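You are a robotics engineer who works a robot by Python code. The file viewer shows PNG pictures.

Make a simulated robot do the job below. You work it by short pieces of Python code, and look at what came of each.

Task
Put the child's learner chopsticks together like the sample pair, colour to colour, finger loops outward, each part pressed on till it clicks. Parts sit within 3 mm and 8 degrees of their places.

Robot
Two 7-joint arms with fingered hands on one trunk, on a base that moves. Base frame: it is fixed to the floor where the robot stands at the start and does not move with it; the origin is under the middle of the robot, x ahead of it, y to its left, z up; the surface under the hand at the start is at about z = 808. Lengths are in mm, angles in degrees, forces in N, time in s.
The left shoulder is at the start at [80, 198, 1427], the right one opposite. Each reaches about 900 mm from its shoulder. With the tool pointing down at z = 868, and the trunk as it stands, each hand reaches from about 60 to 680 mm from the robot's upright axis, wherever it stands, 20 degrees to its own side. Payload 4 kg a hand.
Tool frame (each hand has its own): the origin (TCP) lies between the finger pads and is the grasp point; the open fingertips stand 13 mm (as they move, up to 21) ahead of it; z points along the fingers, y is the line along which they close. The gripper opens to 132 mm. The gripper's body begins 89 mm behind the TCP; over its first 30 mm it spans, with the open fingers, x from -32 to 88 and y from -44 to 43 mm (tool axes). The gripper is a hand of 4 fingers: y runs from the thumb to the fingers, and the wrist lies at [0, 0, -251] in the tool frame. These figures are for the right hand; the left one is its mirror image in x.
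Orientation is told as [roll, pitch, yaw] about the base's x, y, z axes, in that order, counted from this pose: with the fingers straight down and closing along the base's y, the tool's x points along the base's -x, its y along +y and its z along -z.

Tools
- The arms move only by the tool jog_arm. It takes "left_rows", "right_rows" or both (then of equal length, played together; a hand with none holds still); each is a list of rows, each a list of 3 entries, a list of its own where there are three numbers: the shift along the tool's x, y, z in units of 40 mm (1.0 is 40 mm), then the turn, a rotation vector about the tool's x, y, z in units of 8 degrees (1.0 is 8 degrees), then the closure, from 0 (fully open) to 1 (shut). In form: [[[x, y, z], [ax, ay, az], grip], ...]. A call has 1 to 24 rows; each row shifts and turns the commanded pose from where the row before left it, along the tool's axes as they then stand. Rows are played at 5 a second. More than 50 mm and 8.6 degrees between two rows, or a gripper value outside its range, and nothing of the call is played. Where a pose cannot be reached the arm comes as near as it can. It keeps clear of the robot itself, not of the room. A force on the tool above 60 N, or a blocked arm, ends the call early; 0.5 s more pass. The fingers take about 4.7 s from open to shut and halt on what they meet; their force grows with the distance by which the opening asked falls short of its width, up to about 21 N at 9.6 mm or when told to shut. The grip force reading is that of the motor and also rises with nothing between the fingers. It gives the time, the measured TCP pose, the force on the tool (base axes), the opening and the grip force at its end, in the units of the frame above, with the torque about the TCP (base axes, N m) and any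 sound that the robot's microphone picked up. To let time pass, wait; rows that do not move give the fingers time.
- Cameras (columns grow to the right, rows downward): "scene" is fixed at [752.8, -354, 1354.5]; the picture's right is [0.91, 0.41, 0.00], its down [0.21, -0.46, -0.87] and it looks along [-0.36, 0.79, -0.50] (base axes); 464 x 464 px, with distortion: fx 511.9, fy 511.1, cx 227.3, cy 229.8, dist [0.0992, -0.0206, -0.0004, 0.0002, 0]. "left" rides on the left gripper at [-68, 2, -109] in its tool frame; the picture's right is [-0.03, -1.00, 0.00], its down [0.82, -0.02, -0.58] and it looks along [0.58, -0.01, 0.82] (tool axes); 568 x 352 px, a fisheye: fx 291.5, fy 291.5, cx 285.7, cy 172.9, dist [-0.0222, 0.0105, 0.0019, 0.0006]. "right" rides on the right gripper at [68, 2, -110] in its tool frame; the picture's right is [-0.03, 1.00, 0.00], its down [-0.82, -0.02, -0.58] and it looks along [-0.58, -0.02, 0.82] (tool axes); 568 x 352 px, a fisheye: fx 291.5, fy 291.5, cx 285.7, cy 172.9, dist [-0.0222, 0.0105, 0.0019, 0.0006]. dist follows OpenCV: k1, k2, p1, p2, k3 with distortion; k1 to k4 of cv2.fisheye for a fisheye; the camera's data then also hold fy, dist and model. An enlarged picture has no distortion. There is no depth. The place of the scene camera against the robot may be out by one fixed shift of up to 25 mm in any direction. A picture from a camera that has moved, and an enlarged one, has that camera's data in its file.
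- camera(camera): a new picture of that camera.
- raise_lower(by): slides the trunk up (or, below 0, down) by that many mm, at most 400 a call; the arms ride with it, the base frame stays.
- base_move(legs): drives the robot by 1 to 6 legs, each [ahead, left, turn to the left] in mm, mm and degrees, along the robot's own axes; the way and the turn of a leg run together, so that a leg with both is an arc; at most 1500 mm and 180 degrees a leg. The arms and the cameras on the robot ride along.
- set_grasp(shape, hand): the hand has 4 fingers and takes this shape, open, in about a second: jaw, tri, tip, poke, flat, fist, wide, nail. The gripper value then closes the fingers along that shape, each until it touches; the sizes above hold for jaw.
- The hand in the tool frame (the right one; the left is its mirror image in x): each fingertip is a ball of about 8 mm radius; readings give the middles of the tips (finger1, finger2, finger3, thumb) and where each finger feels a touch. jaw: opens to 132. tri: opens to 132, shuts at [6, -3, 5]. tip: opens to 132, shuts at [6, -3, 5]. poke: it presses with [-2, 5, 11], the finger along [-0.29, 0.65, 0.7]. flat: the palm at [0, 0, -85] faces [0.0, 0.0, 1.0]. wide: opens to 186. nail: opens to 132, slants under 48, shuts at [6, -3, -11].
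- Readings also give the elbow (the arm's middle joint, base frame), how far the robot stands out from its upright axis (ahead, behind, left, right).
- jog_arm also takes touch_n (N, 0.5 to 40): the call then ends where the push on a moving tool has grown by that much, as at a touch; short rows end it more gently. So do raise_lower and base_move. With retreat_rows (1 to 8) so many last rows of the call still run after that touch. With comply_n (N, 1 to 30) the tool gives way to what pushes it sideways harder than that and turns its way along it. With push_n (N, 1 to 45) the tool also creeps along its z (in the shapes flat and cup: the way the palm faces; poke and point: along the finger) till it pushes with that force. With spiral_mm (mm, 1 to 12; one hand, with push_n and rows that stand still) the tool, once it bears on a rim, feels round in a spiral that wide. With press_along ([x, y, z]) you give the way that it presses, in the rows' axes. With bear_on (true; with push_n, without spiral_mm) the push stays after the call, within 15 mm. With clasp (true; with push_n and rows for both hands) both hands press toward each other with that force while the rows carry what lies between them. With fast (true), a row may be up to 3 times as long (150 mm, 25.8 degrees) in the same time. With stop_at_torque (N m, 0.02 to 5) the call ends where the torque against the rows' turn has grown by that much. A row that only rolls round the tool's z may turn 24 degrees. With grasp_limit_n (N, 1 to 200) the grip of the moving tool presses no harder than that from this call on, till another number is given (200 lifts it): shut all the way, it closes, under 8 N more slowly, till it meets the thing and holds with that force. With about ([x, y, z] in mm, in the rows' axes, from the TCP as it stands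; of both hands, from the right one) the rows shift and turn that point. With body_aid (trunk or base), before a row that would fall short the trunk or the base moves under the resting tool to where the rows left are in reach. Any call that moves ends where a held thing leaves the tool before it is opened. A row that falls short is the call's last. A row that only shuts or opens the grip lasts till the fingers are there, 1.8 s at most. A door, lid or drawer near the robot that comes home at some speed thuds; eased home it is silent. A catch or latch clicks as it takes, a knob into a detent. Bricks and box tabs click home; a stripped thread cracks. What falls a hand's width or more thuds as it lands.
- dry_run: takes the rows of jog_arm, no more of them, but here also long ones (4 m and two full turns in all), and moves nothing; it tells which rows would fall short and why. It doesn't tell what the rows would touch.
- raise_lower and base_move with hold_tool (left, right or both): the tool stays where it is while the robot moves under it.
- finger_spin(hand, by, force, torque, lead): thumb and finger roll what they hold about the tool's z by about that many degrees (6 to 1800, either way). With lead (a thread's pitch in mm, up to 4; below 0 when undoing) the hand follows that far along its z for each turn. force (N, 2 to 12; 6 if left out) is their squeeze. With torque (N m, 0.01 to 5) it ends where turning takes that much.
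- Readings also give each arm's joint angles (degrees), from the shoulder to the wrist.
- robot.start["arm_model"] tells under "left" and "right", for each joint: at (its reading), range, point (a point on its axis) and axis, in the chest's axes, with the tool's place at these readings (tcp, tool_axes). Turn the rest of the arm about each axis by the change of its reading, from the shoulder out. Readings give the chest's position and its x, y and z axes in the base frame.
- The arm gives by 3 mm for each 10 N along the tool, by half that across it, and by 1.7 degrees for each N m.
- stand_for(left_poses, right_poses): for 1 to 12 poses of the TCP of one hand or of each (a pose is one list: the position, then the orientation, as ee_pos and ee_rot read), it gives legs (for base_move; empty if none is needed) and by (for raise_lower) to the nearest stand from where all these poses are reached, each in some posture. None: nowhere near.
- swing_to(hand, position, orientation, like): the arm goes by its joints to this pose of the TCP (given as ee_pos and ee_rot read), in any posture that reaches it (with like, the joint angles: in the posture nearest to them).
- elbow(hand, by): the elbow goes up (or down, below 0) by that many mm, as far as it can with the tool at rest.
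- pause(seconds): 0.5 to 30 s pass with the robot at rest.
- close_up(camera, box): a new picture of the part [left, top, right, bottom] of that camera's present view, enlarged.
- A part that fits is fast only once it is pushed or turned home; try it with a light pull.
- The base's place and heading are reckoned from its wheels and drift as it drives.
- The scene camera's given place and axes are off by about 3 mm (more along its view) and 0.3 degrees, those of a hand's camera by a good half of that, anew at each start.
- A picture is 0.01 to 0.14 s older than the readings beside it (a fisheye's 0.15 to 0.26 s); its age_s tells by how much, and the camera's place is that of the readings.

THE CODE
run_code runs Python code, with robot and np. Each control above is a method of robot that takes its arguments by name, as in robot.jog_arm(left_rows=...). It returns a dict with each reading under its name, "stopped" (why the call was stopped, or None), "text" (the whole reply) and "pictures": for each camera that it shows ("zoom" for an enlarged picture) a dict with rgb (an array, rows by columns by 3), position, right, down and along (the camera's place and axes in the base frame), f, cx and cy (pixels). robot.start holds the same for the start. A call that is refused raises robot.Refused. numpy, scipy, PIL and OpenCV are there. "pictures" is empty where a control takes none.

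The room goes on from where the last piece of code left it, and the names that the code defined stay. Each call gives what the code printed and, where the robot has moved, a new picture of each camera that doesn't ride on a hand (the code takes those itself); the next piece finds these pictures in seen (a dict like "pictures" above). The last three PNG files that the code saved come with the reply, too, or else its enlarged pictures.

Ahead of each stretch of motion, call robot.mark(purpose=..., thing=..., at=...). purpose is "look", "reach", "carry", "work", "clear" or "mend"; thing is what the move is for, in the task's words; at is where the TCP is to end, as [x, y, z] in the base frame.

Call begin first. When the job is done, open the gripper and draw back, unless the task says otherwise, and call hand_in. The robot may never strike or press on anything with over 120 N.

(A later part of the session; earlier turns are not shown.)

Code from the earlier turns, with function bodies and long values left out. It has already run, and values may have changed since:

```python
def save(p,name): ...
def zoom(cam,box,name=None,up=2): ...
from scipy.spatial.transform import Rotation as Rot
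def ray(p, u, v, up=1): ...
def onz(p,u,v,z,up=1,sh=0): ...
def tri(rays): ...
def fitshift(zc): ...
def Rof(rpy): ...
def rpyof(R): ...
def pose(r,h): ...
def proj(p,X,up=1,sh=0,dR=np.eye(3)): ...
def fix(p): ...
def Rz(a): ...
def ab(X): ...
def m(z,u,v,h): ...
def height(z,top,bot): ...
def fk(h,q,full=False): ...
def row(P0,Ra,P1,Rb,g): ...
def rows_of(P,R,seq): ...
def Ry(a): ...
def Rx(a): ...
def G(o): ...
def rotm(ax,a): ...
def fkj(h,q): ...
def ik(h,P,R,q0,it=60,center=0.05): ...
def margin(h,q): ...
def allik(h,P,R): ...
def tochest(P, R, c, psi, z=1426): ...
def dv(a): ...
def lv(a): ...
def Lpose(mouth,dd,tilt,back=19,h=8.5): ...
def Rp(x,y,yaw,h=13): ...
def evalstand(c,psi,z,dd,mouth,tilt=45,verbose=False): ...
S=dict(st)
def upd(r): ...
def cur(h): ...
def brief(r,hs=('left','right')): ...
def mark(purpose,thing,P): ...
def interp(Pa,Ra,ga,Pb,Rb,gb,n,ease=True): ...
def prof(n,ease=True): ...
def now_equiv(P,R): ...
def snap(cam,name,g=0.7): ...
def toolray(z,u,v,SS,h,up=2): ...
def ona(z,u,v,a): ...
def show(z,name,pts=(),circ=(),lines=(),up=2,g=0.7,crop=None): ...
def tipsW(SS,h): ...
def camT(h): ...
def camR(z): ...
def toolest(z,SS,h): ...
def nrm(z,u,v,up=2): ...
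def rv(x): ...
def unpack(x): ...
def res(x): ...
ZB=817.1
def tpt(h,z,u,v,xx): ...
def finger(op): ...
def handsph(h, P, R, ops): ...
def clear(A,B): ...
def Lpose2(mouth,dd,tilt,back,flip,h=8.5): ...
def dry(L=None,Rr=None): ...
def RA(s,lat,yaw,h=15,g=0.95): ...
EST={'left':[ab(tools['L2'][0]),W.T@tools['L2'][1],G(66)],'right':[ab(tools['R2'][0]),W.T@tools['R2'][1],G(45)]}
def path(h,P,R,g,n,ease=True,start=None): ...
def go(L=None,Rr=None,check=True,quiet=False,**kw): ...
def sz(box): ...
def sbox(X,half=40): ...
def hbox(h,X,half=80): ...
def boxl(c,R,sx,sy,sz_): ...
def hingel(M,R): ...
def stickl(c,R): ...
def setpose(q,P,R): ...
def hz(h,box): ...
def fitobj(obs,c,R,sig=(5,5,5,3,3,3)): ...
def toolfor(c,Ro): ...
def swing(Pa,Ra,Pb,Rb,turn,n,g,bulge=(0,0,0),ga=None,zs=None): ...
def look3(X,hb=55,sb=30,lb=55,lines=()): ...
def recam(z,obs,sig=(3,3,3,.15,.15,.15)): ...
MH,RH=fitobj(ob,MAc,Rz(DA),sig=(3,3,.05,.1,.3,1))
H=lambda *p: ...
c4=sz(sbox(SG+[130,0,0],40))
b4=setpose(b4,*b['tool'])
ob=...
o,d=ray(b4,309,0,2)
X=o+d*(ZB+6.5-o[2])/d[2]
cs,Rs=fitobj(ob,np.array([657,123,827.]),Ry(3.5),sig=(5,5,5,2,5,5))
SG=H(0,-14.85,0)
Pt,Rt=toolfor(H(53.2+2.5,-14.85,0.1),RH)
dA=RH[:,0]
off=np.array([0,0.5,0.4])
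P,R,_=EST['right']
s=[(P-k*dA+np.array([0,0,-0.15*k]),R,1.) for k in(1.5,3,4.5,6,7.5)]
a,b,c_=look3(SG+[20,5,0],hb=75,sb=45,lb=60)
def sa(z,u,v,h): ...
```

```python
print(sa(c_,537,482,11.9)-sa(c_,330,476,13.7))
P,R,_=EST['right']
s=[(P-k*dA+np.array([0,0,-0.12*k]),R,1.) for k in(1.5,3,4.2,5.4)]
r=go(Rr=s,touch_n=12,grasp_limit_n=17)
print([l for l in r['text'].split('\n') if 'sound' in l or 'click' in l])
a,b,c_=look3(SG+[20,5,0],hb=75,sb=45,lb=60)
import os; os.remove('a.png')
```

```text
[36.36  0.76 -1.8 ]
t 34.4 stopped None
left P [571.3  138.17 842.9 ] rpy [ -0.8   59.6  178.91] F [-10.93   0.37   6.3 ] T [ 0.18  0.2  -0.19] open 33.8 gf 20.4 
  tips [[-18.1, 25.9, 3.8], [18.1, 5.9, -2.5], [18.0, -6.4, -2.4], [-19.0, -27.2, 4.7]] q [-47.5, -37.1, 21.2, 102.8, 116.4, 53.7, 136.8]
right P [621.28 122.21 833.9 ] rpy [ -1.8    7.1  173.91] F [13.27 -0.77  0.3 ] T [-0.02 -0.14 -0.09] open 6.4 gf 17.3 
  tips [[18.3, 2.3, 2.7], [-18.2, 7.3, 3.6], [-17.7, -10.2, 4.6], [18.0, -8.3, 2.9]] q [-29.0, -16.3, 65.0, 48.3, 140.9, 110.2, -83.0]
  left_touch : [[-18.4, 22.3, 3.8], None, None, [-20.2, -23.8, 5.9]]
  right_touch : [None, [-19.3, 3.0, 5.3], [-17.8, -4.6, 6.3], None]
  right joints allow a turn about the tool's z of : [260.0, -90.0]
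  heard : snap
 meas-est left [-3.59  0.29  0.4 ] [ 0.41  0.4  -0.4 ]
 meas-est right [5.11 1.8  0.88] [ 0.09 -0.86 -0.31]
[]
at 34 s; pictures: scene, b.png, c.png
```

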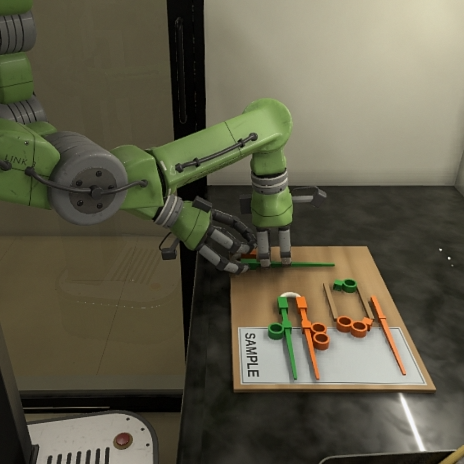

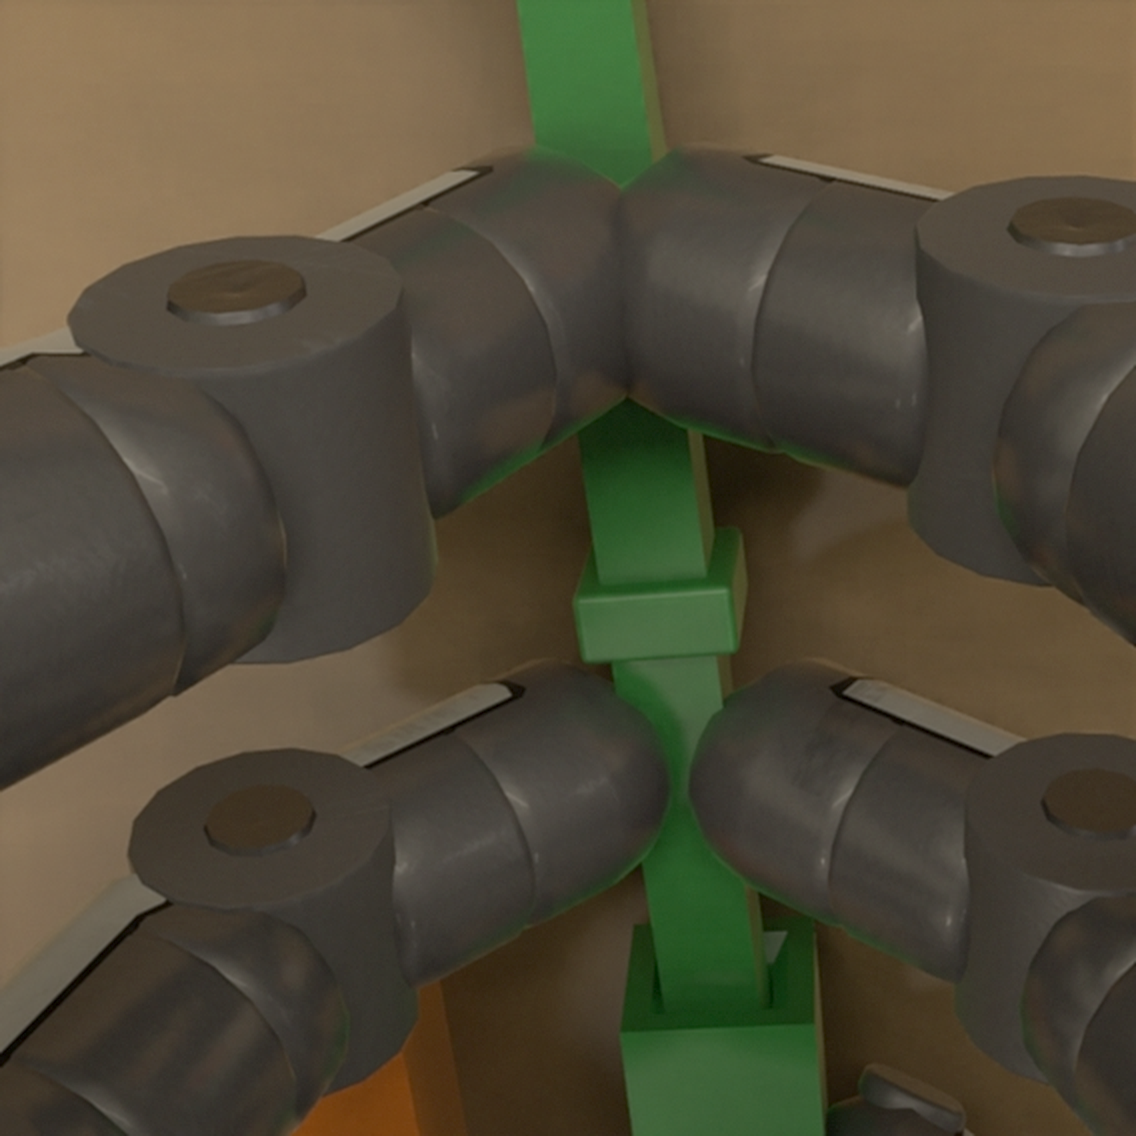

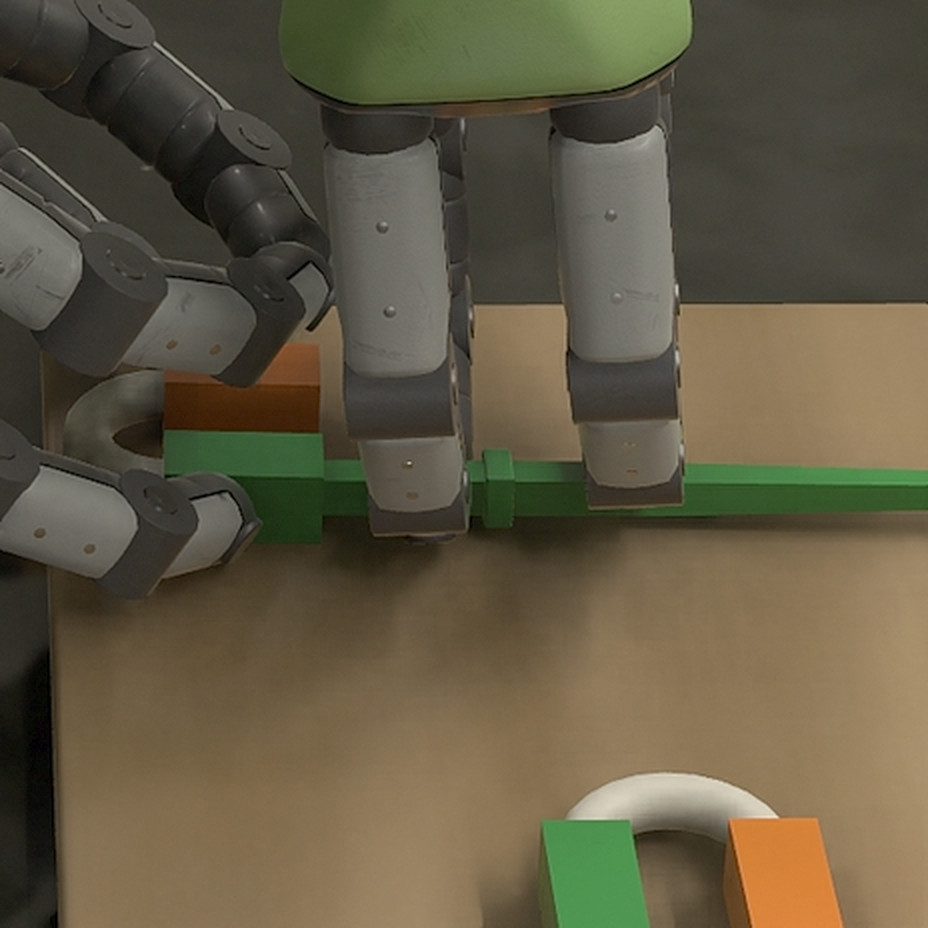

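```python
print(sa(c_,514,480,11.9)-sa(c_,323,476,13.7))
P,R,_=EST['right']
s=[(P+k*dA+np.array([0,0,0.1*k]),R,1.) for k in(3,7,11,14,16)]
mark('work','green chopstick, light pull',s[-1][0])
r=go(Rr=s)
c_=sz(sbox(SG+[20,5,0],45));show(c_,'c.png')
```

```text
[33.61  1.39 -1.8 ]
t 35.7 stopped None
left P [575.67 138.6  843.8 ] rpy [ -0.4   60.2  179.71] F [ 0.88 -0.73  3.8 ] T [ 0.07 -0.01  0.07] open 33.4 gf 20.8 
  tips [[-17.9, 27.3, 3.8], [18.1, 5.9, -2.5], [18.0, -6.4, -2.4], [-19.0, -27.2, 4.7]] q [-47.2, -36.3, 21.1, 102.2, 115.9, 53.5, 137.5]
right P [631.88 119.91 833.1 ] rpy [ -1.8    6.   174.01] F [-1.37  0.62  0.2 ] T [ 0.05  0.01 -0.01] open 6.4 gf 16.6 
  tips [[18.3, 2.3, 2.7], [-18.2, 7.3, 3.6], [-17.7, -10.2, 4.6], [18.0, -8.3, 2.9]] q [-27.8, -13.5, 63.8, 46.1, 141.5, 110.5, -84.3]
  left_touch : [[-18.0, 22.6, 3.5], None, None, [-19.1, -22.4, 5.3]]
  right_touch : [None, [-18.8, 2.4, 5.4], [-17.7, -5.2, 6.4], None]
  right joints allow a turn about the tool's z of : [260.0, -90.0]
 meas-est left [0.78 0.71 1.3 ] [ 0.2  -0.2   0.05]
 meas-est right [-0.29 -0.51 -1.53] [ 0.2   0.24 -0.22]
at 36 s; pictures: scene, c.png
```

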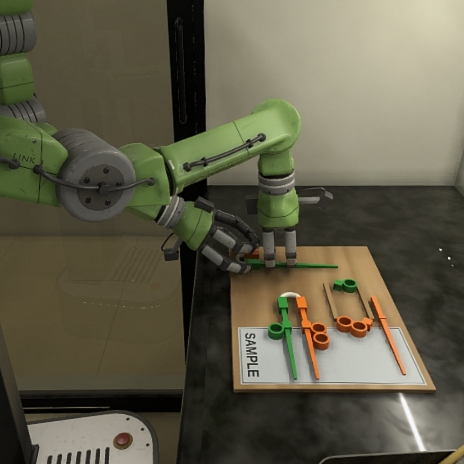

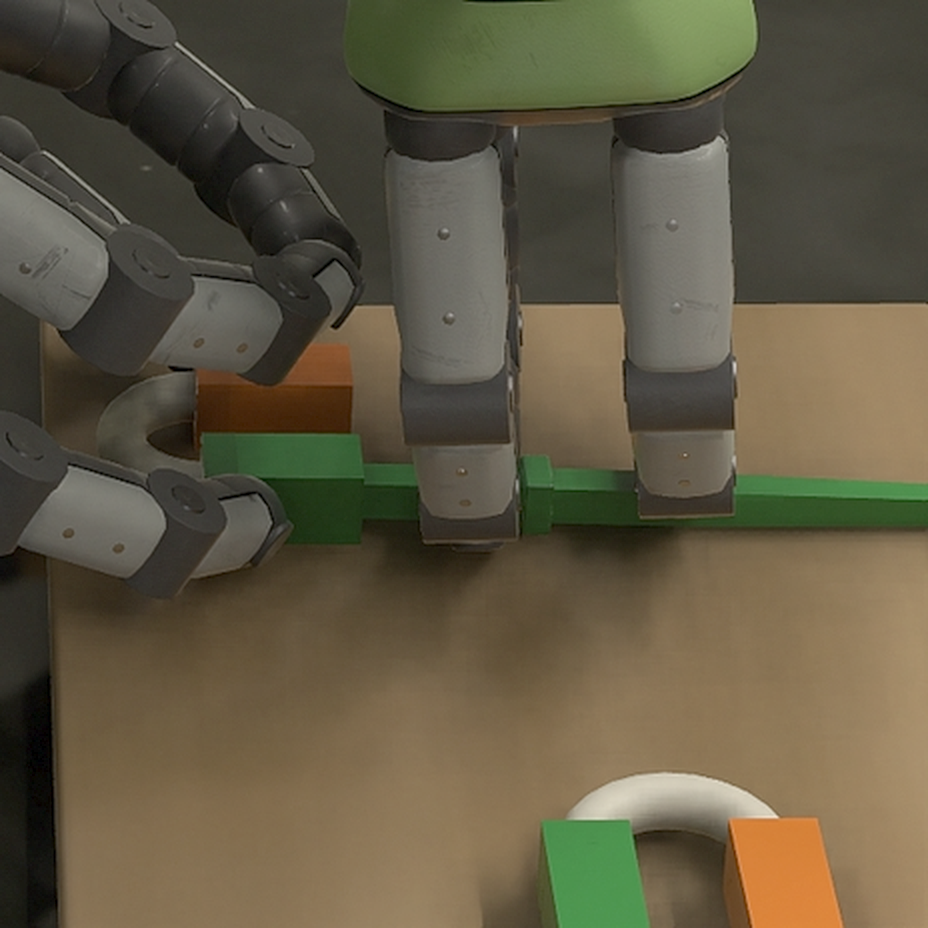

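```python
P,R,_=EST['right']
r=go(Rr=[(P+k*dA,R,1.) for k in(1.7,3.4)])
c_=sz(sbox(SG+[20,5,0],45));show(c_,'c.png',crop=(0,250,928,650))
```

```text
t 36.4 stopped None
left P [576.94 138.24 843.5 ] rpy [ -0.3   60.3  179.91] F [ 4.59 -0.77  3.4 ] T [ 0.08 -0.1   0.07] open 33.3 gf 21.1 
  tips [[-17.6, 27.1, 4.8], [18.1, 5.9, -2.5], [18.0, -6.4, -2.4], [-19.1, -25.9, 4.8]] q [-47.1, -36.1, 21.0, 102.0, 115.7, 53.3, 137.7]
right P [632.64 118.91 832.6 ] rpy [ -1.8    5.9  174.11] F [-5.1  -0.09  0.5 ] T [-0.02  0.03  0.02] open 6.4 gf 17.1 
  tips [[18.3, 2.3, 2.7], [-18.2, 7.3, 3.6], [-18.2, -9.0, 4.8], [18.0, -8.3, 2.9]] q [-27.5, -12.7, 63.4, 45.5, 141.6, 110.5, -84.6]
  left_touch : [[-17.7, 22.0, 4.6], None, None, [-18.4, -21.7, 5.4]]
  right_touch : [None, [-18.6, 3.2, 5.3], [-18.0, -4.3, 5.6], None]
  right joints allow a turn about the tool's z of : [260.0, -90.0]
 meas-est left [2.04 0.36 1.  ] [ 0.15 -0.3   0.17]
 meas-est right [-2.94 -1.52 -2.03] [ 0.21  0.34 -0.12]
at 36 s; pictures: scene, c.png
```

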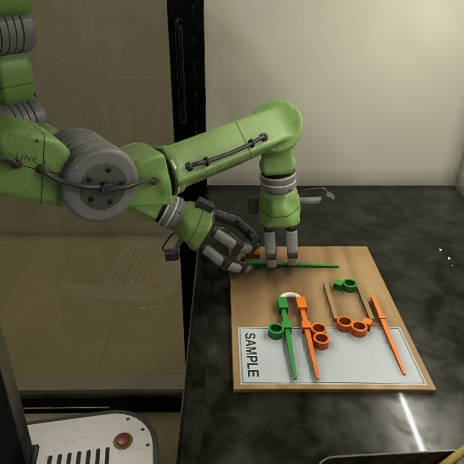

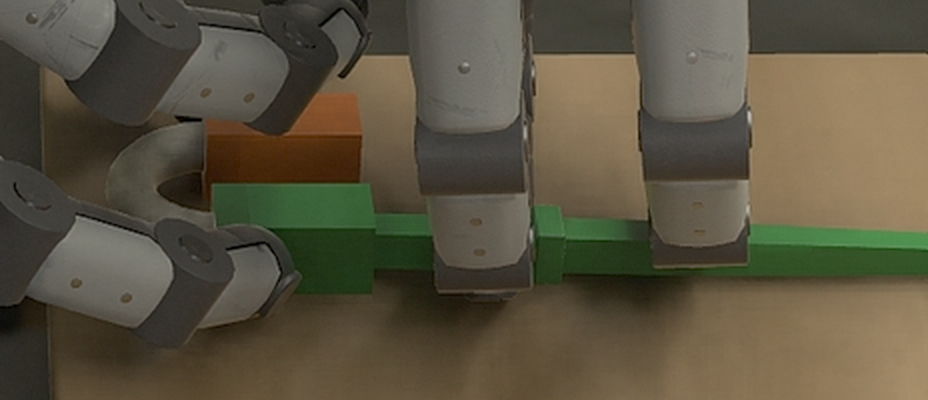

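```python
def hop(Pa,Ra,ga,Pb,Rb,gb,n,turn,rise,side=(0,0,0)):
    """rise, travel and sink on one curve (cubic Bezier with upright ends)"""
    ya=rpyof(Ra)[2];yb=rpyof(Rb)[2];dy=(yb-ya-turn+180)%360-180+turn
    rest=Rot.from_matrix((Rz(dy)@Ra).T@Rb).as_rotvec();out=[]
    top=max(Pa[2],Pb[2])+rise
    A=np.array([Pa[0],Pa[1],top]);B=np.array([Pb[0],Pb[1],top])
    for t in prof(n):
        p=(1-t)**3*Pa+3*(1-t)**2*t*A+3*(1-t)*t*t*B+t**3*Pb;u=3*t*t-2*t**3
        out.append((p+np.array(side)*np.sin(np.pi*u),Rz(dy*u)@Ra@Rot.from_rotvec(rest*u).as_matrix(),ga+(gb-ga)*u))
    return out
P,R,_=EST['right']
P0=P-4.5*dA
mark('clear','green chopstick',P0)
go(Rr=[(P0,R,1.),(P0,R,G(15))],quiet=True);print(S['right_opening'],S['right_fingertips'])
CO=np.array([772.15,-25.9,ZB+5.05]);DO=-90.0
Pt,Rt=Rp(772.2,-81,90,13+16)
mark('reach','orange chopstick',Pt)
go(Rr=hop(P0,R,G(15),Pt,Rt,G(15),19,-85,50))
b=hz('right',[130,30,430,330]);c_=sz(sbox(CO+[0,-40,0],45));c2=sz(sbox(SG+[55,5,0],65))
show(b,'b.png',lines=stickl(CO,Rz(DO)@Ry(1.65)),circ=[(t,8) for t in b['tips']])
show(c_,'c.png',lines=stickl(CO,Rz(DO)@Ry(1.65)),circ=[(t,8) for t in b['tips']])
show(c2,'a.png',lines=stickl(H(31.4,-14.85,0),RH)+hingel(MH,RH),crop=(0,250,928,650))
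```

```text
14.4 [[17.3, 14.4, 5.3], [-17.8, 15.8, 4.9], [-17.8, -16.5, 5.4], [17.4, -15.9, 6.0]]
t 41.8 stopped None
left P [577.04 139.19 842.4 ] rpy [   0.1    60.   -179.99] F [-0.46  0.43  3.3 ] T [-0.06 -0.03  0.  ] open 33.6 gf 21.4 
  tips [[-18.2, 26.9, 4.1], [18.1, 5.9, -2.5], [18.0, -6.4, -2.4], [-17.7, -25.9, 4.9]] q [-47.2, -36.5, 21.0, 102.4, 115.9, 53.2, 137.8]
right P [771.37 -83.09 844.2 ] rpy [ 0.1  -0.1  89.71] F [ 0.33 -0.48 -0.4 ] T [-0.   -0.01  0.02] open 14.1 gf 0.0 
  tips [[17.3, 14.4, 5.3], [-18.1, 14.4, 4.7], [-17.8, -16.5, 5.4], [17.4, -15.9, 6.0]] q [2.6, 14.4, 43.5, 37.1, 141.2, 116.7, -33.3]
  left_touch : [[-19.1, 21.9, 5.5], None, None, [-18.0, -21.6, 5.1]]
  right joints allow a turn about the tool's z of : [210.0, -140.0]
 meas-est left [ 2.14  1.3  -0.1 ] [-0.05 -0.   -0.08]
 meas-est right [-0.83 -2.09 -1.9 ] [ 0.1   0.1  -0.29]
at 42 s; pictures: scene, b.png, c.png, a.png
```

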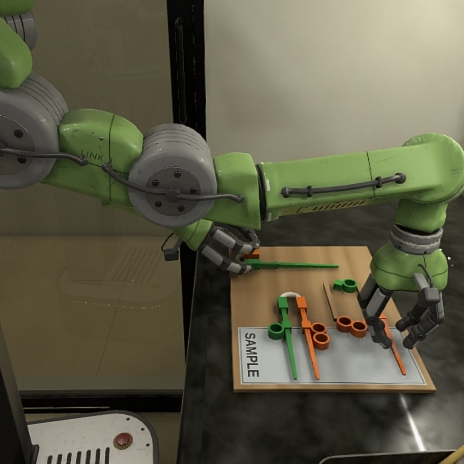

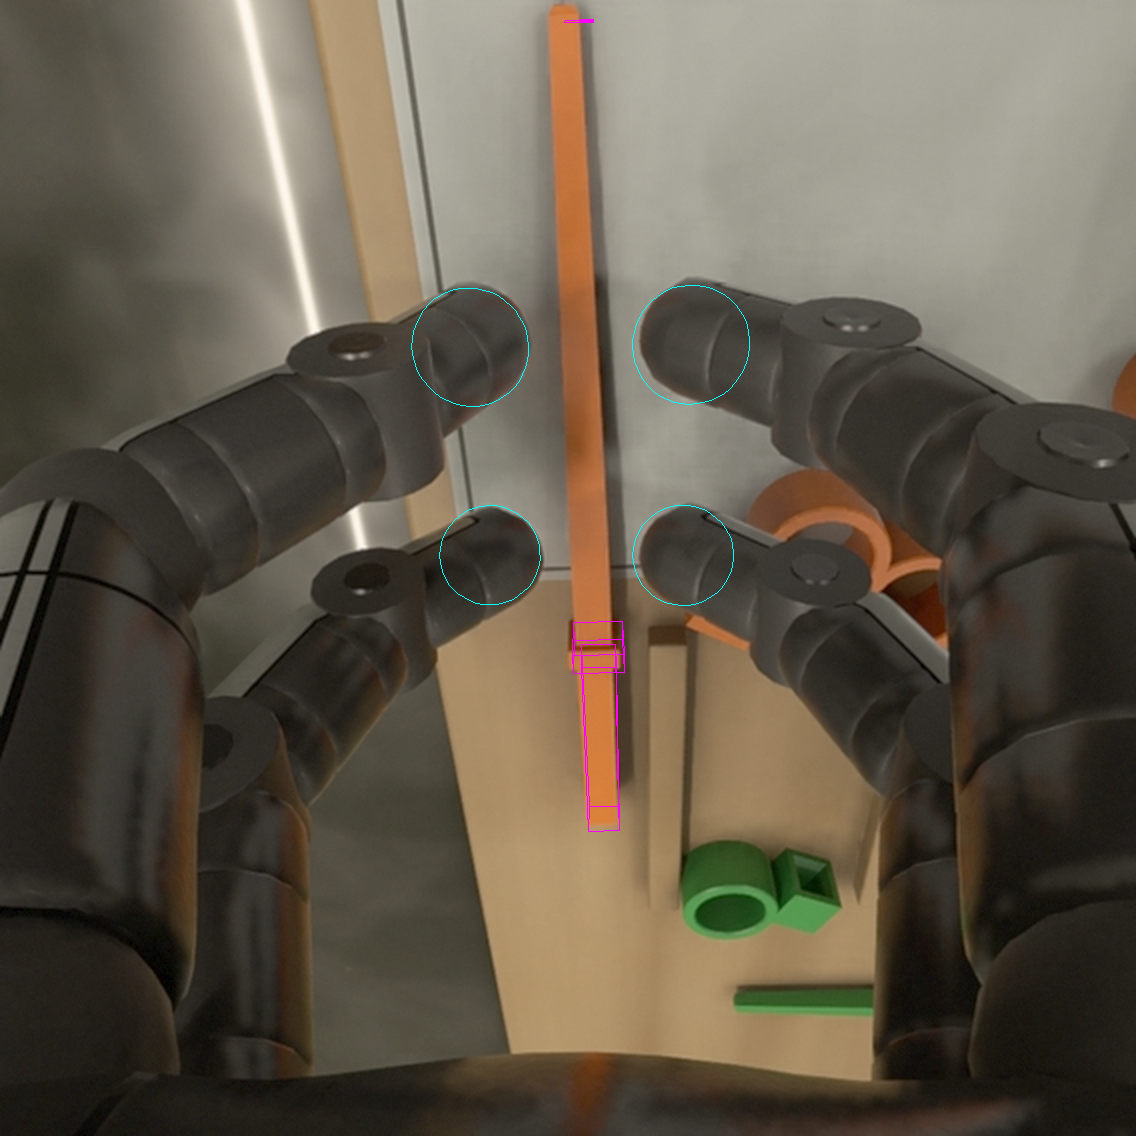

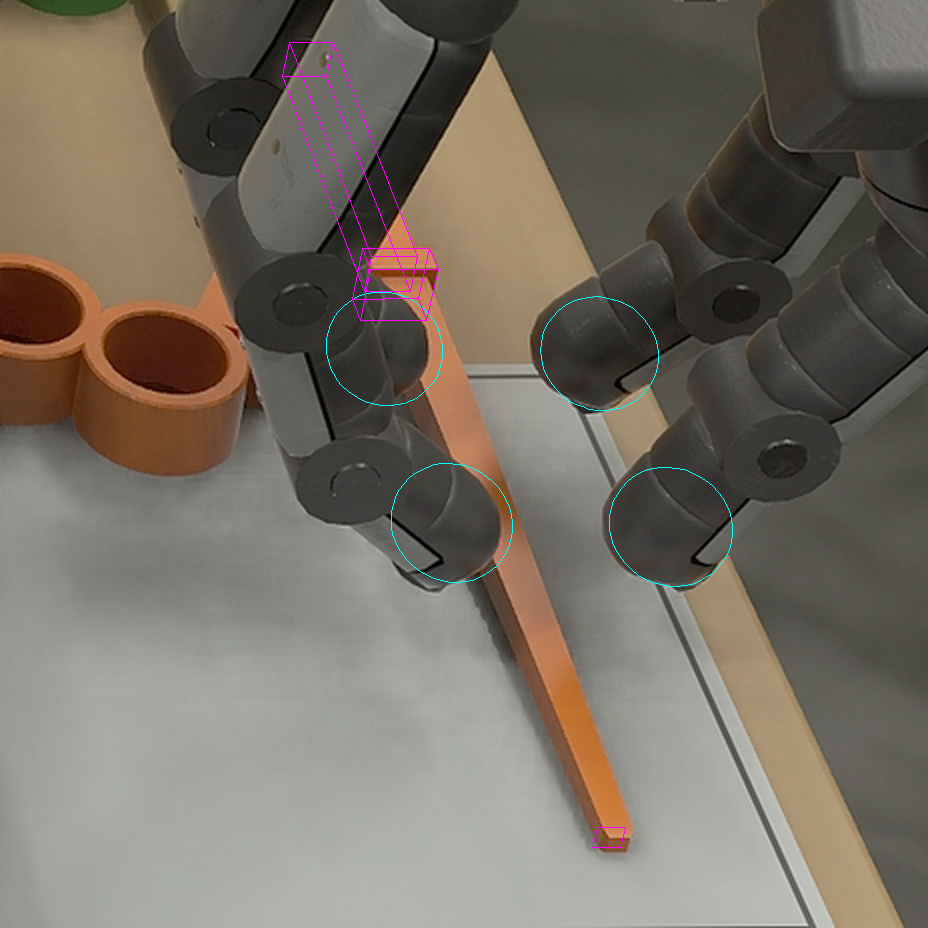

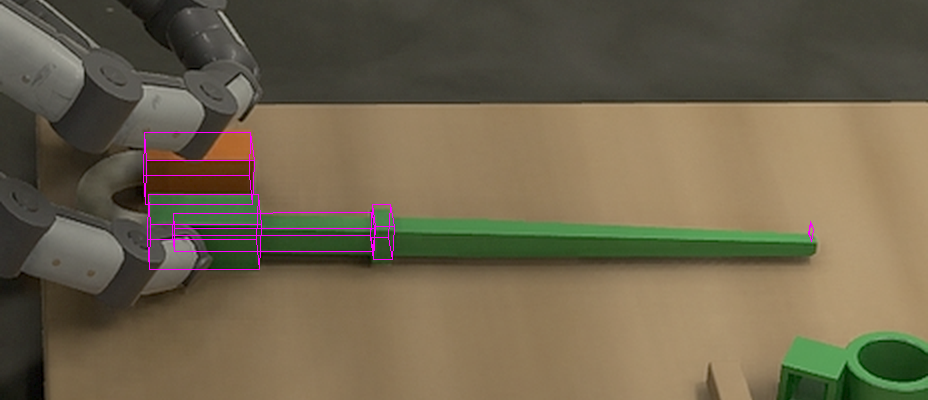

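```python
Ro=Rz(DO)@Ry(1.65);Q=lambda *p: CO+Ro@np.array(p,float)
b=recam(b,[(Q(-53.2,0,3.1),(602,829)),(Q(-2.2,4.95,4.95),(569,671)),(Q(-2.2,-4.95,4.95),(622,670)),(np.array([772.26,-137.37,821.1]),(564,14)),(np.array([740.8,59.2,830.1]),(730,913)),(np.array([754.5,-37.44,830.7]),(686,625))],sig=(3,3,3,.2,.2,.4))
dP=b['tool'][0]-EST['right'][0]
P,R,_=EST['right']
P1=np.array([772.2,-81,ZB+14.7])-dP;R1=Rz(0.3)@R
s=path('right',P1,R1,None,4)+[(P1,R1,G(2.5))]
mark('reach','orange chopstick',P1)
go(Rr=s,grasp_limit_n=5)
b=hz('right',[130,30,430,330]);c_=sz(sbox(CO+[0,-40,0],45))
show(b,'b.png');show(c_,'c.png')
```

```text
recam right [-1.13 -1.01  1.78 -0.09  0.42 -0.46] rms 0.21206149091333068
t 44.2 stopped None
left P [576.95 139.23 842.4 ] rpy [   0.1    60.   -179.99] F [0.24 0.77 2.7 ] T [-0.05  0.01  0.  ] open 33.6 gf 20.5 
  tips [[-18.2, 26.9, 4.1], [18.1, 5.9, -2.5], [18.0, -6.4, -2.4], [-17.7, -25.9, 4.9]] q [-47.2, -36.5, 21.0, 102.4, 116.0, 53.2, 137.8]
right P [773.33 -80.24 830.5 ] rpy [ 0.   -0.1  89.81] F [0.08 0.18 3.1 ] T [-0.02  0.01  0.02] open 1.8 gf 4.6 
  tips [[17.9, 7.2, 3.6], [-18.9, 9.6, 4.8], [-18.3, -9.2, 5.0], [18.3, -7.2, 4.7]] q [2.5, 16.0, 40.3, 36.5, 143.0, 113.4, -31.5]
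  left_touch : [[-19.0, 23.1, 6.2], None, None, [-18.9, -22.1, 5.1]]
  right_touch : [[18.0, 3.3, 8.0], [-18.6, 4.7, 7.1], [-17.8, -3.2, 7.0], [17.9, -2.1, 8.5]]
  right joints allow a turn about the tool's z of : [210.0, -140.0]
 meas-est left [ 2.05  1.34 -0.1 ] [-0.05 -0.   -0.08]
 meas-est right [-0.   -0.26  0.48] [ 0.1   0.   -0.49]
at 44 s; pictures: scene, b.png, c.png
```

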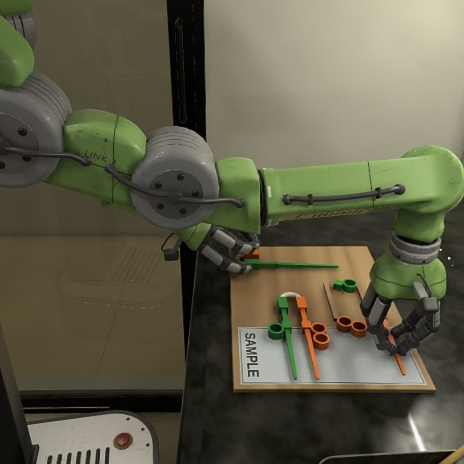

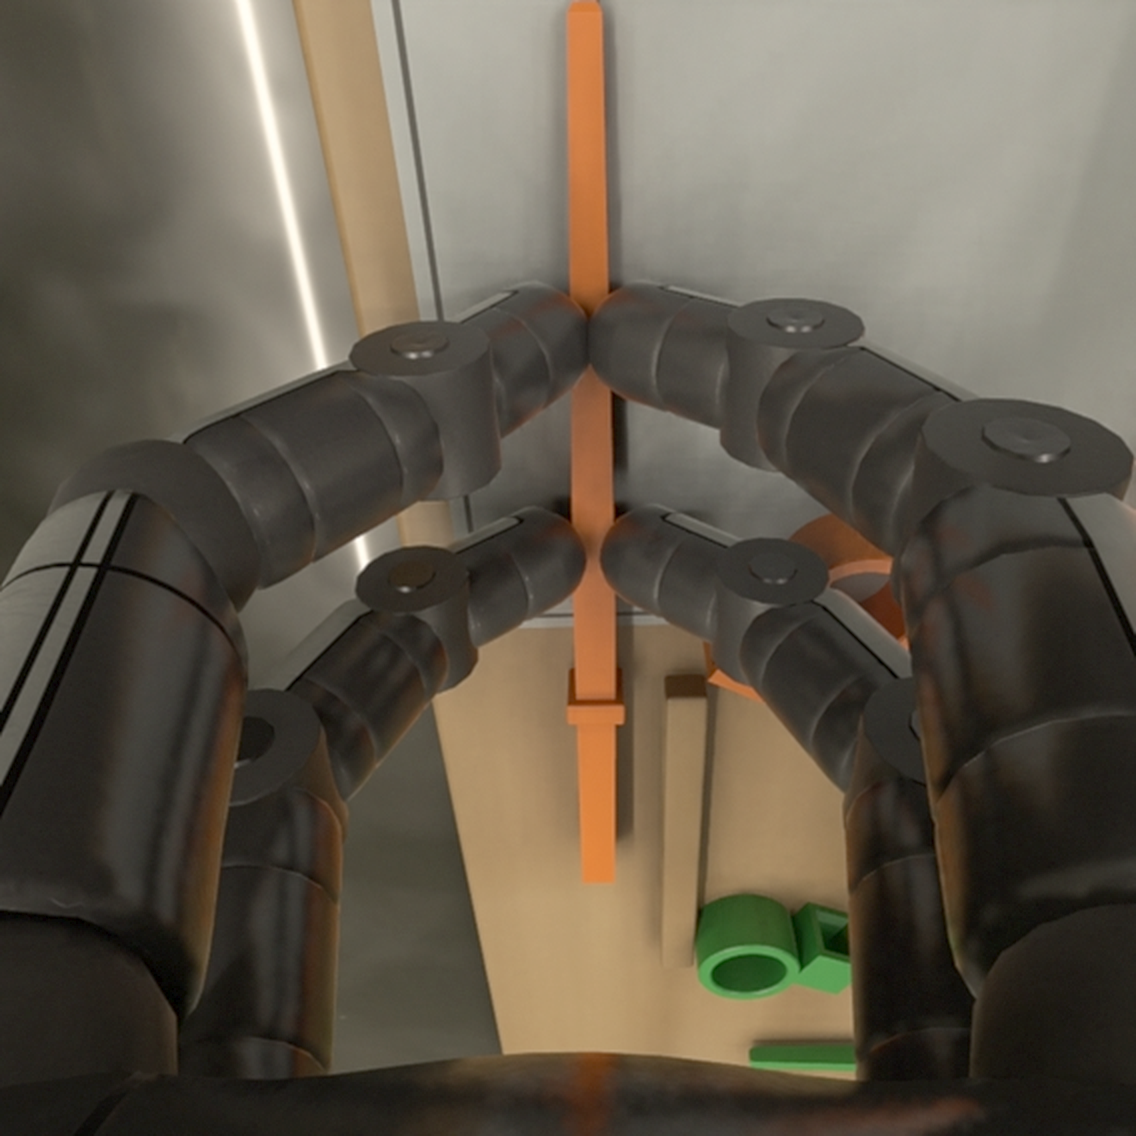

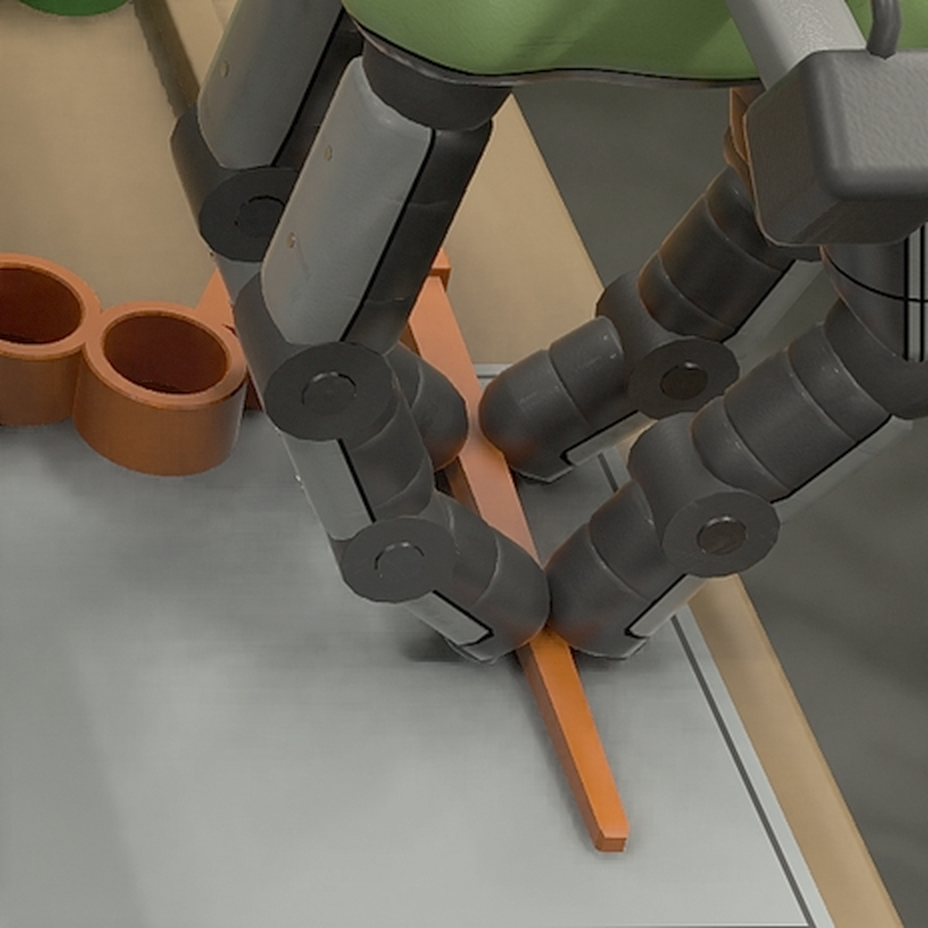

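```python
P,R,g=EST['right']
s=[(P+np.array([k,0,z_]),R,g) for k,z_ in((1,0.9),(4.5,1.2),(9,1.2),(13,1.2),(15,1.0))]
mark('carry','orange chopstick',s[-1][0])
go(Rr=s+[(s[-1][0],R,G(15))],quiet=True)
P0=s[-1][0]
P1=P0+np.array([0,81-25.9-10,1.5]);R1=R@Ry(-1.65)
print('far pair height rel.',(R1@np.array([36,0,0]))[2])
R1=R@Ry(2) if (R@Ry(2)@np.array([36,0,0]))[2]>0 else R@Ry(-2)
mark('reach','orange chopstick',P1)
go(Rr=hop(P0,R,G(15),P1,R1,G(15),7,0,8))
b=hz('right',[130,30,430,330]);CO2=CO+[15.6,0,0];c_=sz(sbox(CO2+[0,-30,0],48))
show(b,'b.png',lines=stickl(CO2,Ro),circ=[(t,8) for t in b['tips']]);show(c_,'c.png',lines=stickl(CO2,Ro))
```

```text
far pair height rel. -1.0365822852574837
t 48.6 stopped None
left P [576.91 139.14 842.4 ] rpy [ -0.1   60.1  179.91] F [0.44 0.24 3.2 ] T [-0.05  0.02  0.05] open 33.5 gf 21.1 
  tips [[-18.2, 26.9, 4.1], [18.1, 5.9, -2.5], [18.0, -6.4, -2.4], [-19.0, -25.8, 5.8]] q [-47.3, -36.5, 21.0, 102.4, 115.8, 53.3, 137.8]
right P [787.98 -35.05 830.4 ] rpy [ 0.2   1.6  89.91] F [ 0.42 -0.52  0.4 ] T [ 0.04 -0.04  0.01] open 15.8 gf 0.1 
  tips [[18.1, 15.5, 5.0], [-18.4, 15.1, 5.2], [-18.5, -14.9, 4.6], [17.8, -15.2, 4.6]] q [-3.1, 23.8, 34.2, 32.7, 142.4, 111.0, -24.9]
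  left_touch : [[-19.0, 23.4, 5.9], None, None, [-19.4, -21.8, 5.6]]
  right_touch : [None, [-22.5, 13.9, 14.0], [-22.7, -14.0, 14.2], None]
  right joints allow a turn about the tool's z of : [200.0, -150.0]
 meas-est left [ 2.01  1.25 -0.1 ] [ 0.05 -0.1  -0.01]
 meas-est right [-0.35 -0.17 -2.12] [ 0.4  0.2 -0.4]
at 49 s; pictures: scene, b.png, c.png
```

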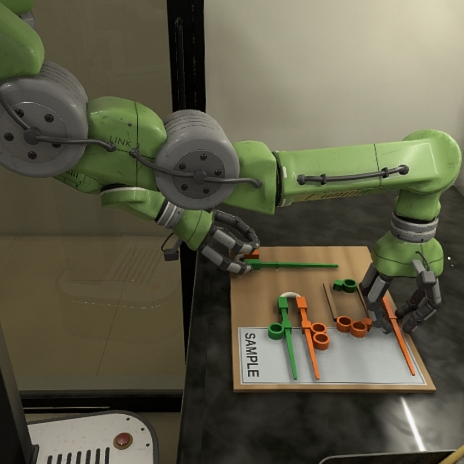

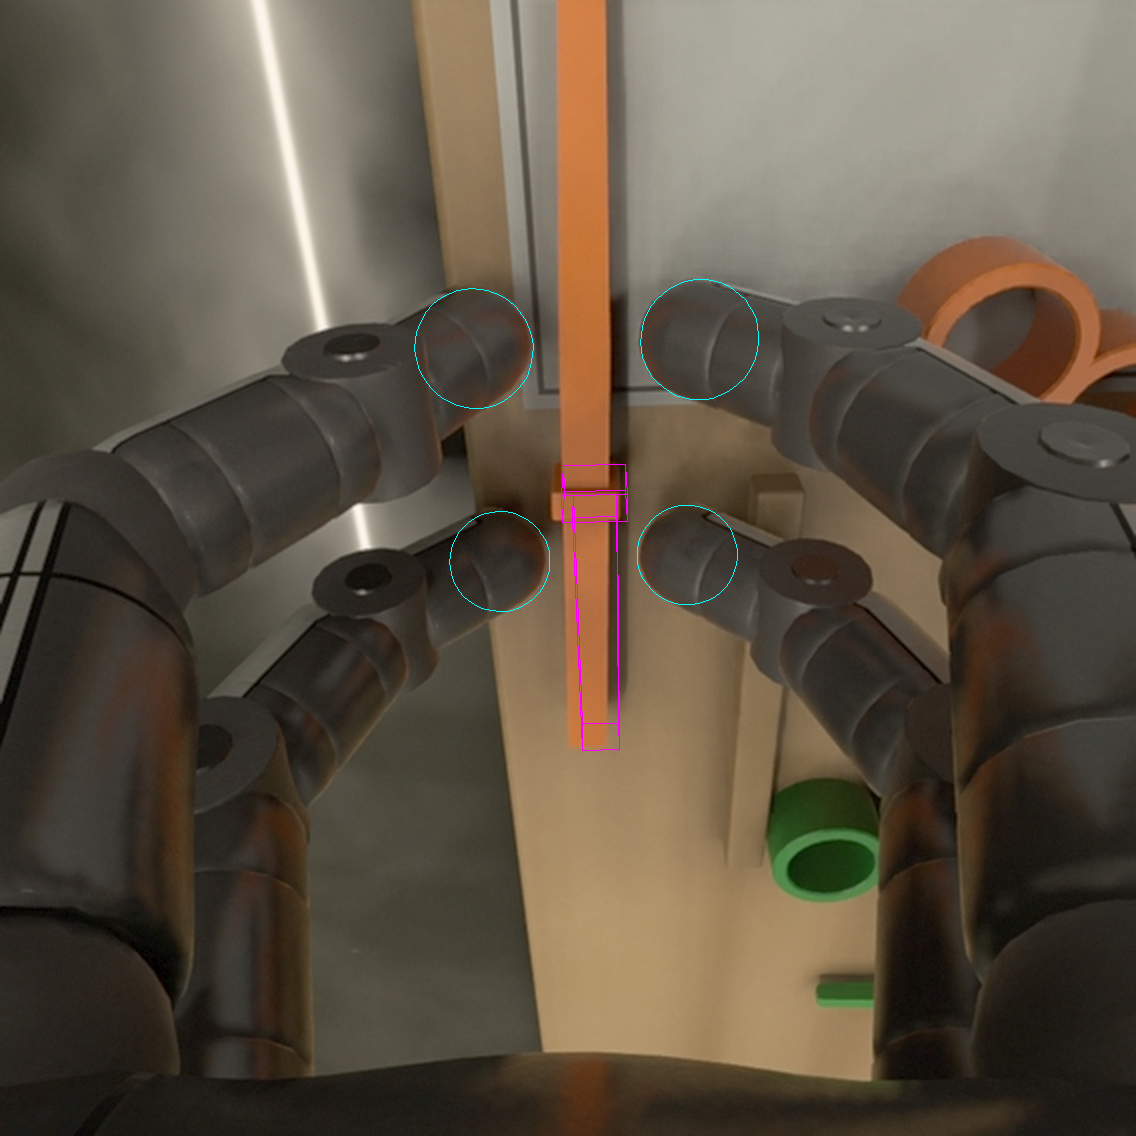

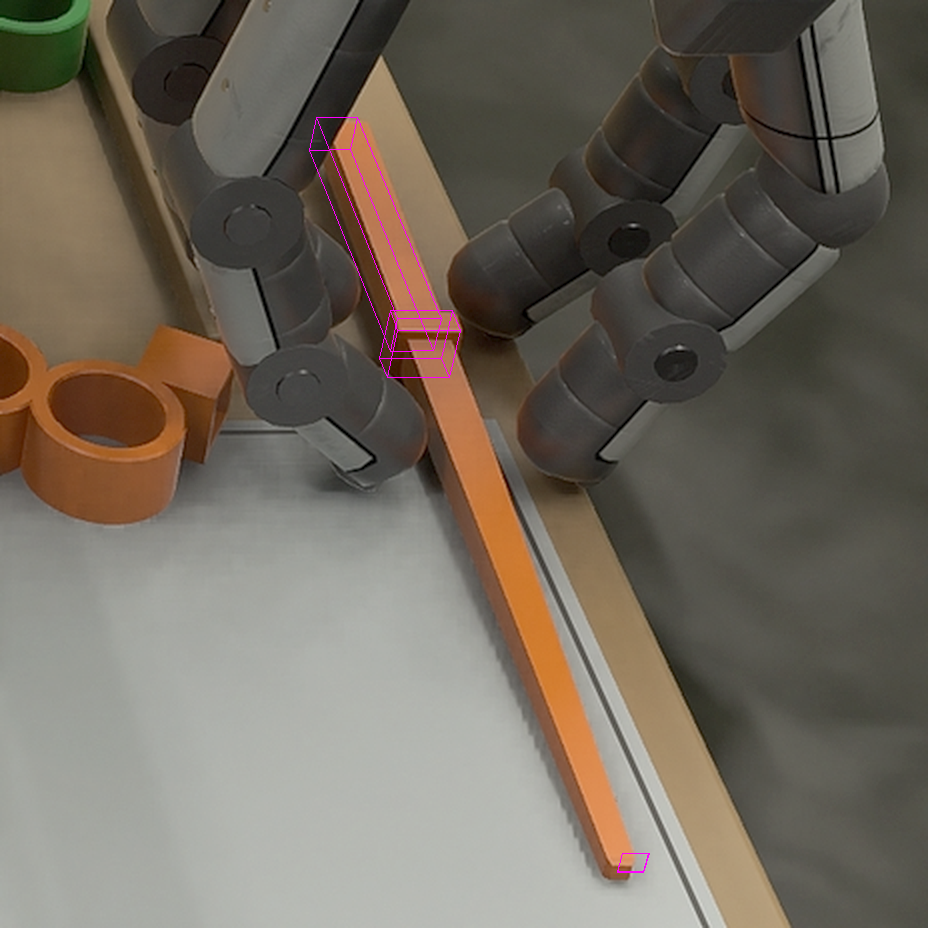

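```python
P,R,g=EST['right']
P1=P+np.array([1.2,0,-0.6]);R1=Rz(-1.5)@R
mark('reach','orange chopstick',P1)
m0=cur('right')[0]
r=go(Rr=[(P1,R1,g)]*3+[(P1,R1,G(0.5))]*2,push_n=3.5,grasp_limit_n=7)
EST['right']=[P1+np.array([0,0,-1.8]),R1,G(0.5)]
b0=hz('right',[160,60,400,300]);show(b0,'a.png')
mark('carry','orange chopstick',EST['right'][0]+[0,0,18])
go(Rr=path('right',EST['right'][0]+[0,0,18],None,None,4))
b=hz('right',[130,0,430,300]);c_=sz(sbox(CO2+[0,-30,18],48))
show(b,'b.png');show(c_,'c.png')
```

```text
t 50.5 stopped None
left P [574.85 138.97 843.1 ] rpy [   0.     60.1  -179.99] F [ 0.5  -0.34  3.6 ] T [-0.04  0.02 -0.01] open 33.5 gf 20.4 
  tips [[-18.2, 26.9, 4.1], [18.1, 5.9, -2.5], [18.0, -6.4, -2.4], [-19.0, -25.8, 5.8]] q [-47.2, -36.5, 21.0, 102.3, 115.9, 53.3, 137.8]
right P [788.21 -35.05 831.9 ] rpy [ 0.1   2.1  88.31] F [-0.89 -0.26  3.  ] T [-0.09  0.01  0.04] open 2.8 gf 7.4 
  tips [[17.8, 8.0, 4.6], [-18.2, 9.7, 5.3], [-18.4, -8.0, 5.2], [18.3, -9.1, 4.9]] q [-3.2, 24.5, 33.6, 32.4, 142.0, 110.9, -23.2]
  left_mean force : [0.52, 0.31, 3.28]
  left_touch : [[-18.8, 23.8, 5.8], None, None, [-19.3, -22.6, 4.9]]
  right_mean force : [-0.73, -0.34, 3.73]
  right_touch : [[18.5, 3.2, 7.5], [-18.8, 3.7, 5.9], [-18.4, -2.4, 5.1], [18.5, -4.0, 8.0]]
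  right joints allow a turn about the tool's z of : [200.0, -150.0]
 meas-est left [-0.04  1.09  0.6 ] [ 0.   -0.1   0.01]
 meas-est right [0. 0. 0.] [0. 0. 0.]
t 51.7 stopped None
left P [574.85 138.97 843.1 ] rpy [  0.    60.1  179.91] F [-0.56  0.7   3.2 ] T [-0.04 -0.02  0.04] open 33.5 gf 21.2 
  tips [[-18.2, 26.9, 4.1], [18.1, 5.9, -2.5], [18.0, -6.4, -2.4], [-19.0, -25.8, 5.8]] q [-47.3, -36.5, 21.0, 102.4, 115.9, 53.3, 137.8]
right P [788.4  -35.35 847.8 ] rpy [ 0.1   2.1  88.31] F [-0.12 -0.5  -0.1 ] T [0.   0.01 0.01] open 4.6 gf 7.5 
  tips [[18.1, 4.7, 3.8], [-18.4, 8.4, 3.8], [-18.2, -8.7, 4.0], [17.7, -7.3, 4.3]] q [-3.2, 23.1, 36.8, 33.1, 140.1, 114.5, -25.2]
  left_touch : [[-18.8, 22.3, 6.6], None, None, [-18.5, -22.0, 4.3]]
  right_touch : [None, [-19.1, 3.6, 4.9], [-18.0, -3.8, 4.8], None]
  right joints allow a turn about the tool's z of : [200.0, -150.0]
 meas-est left [-0.04  1.09  0.6 ] [-0.   -0.1  -0.09]
 meas-est right [-1.13 -0.46 -0.32] [-0.1  0.1 -0.5]
at 52 s; pictures: scene, a.png, b.png, c.png
```

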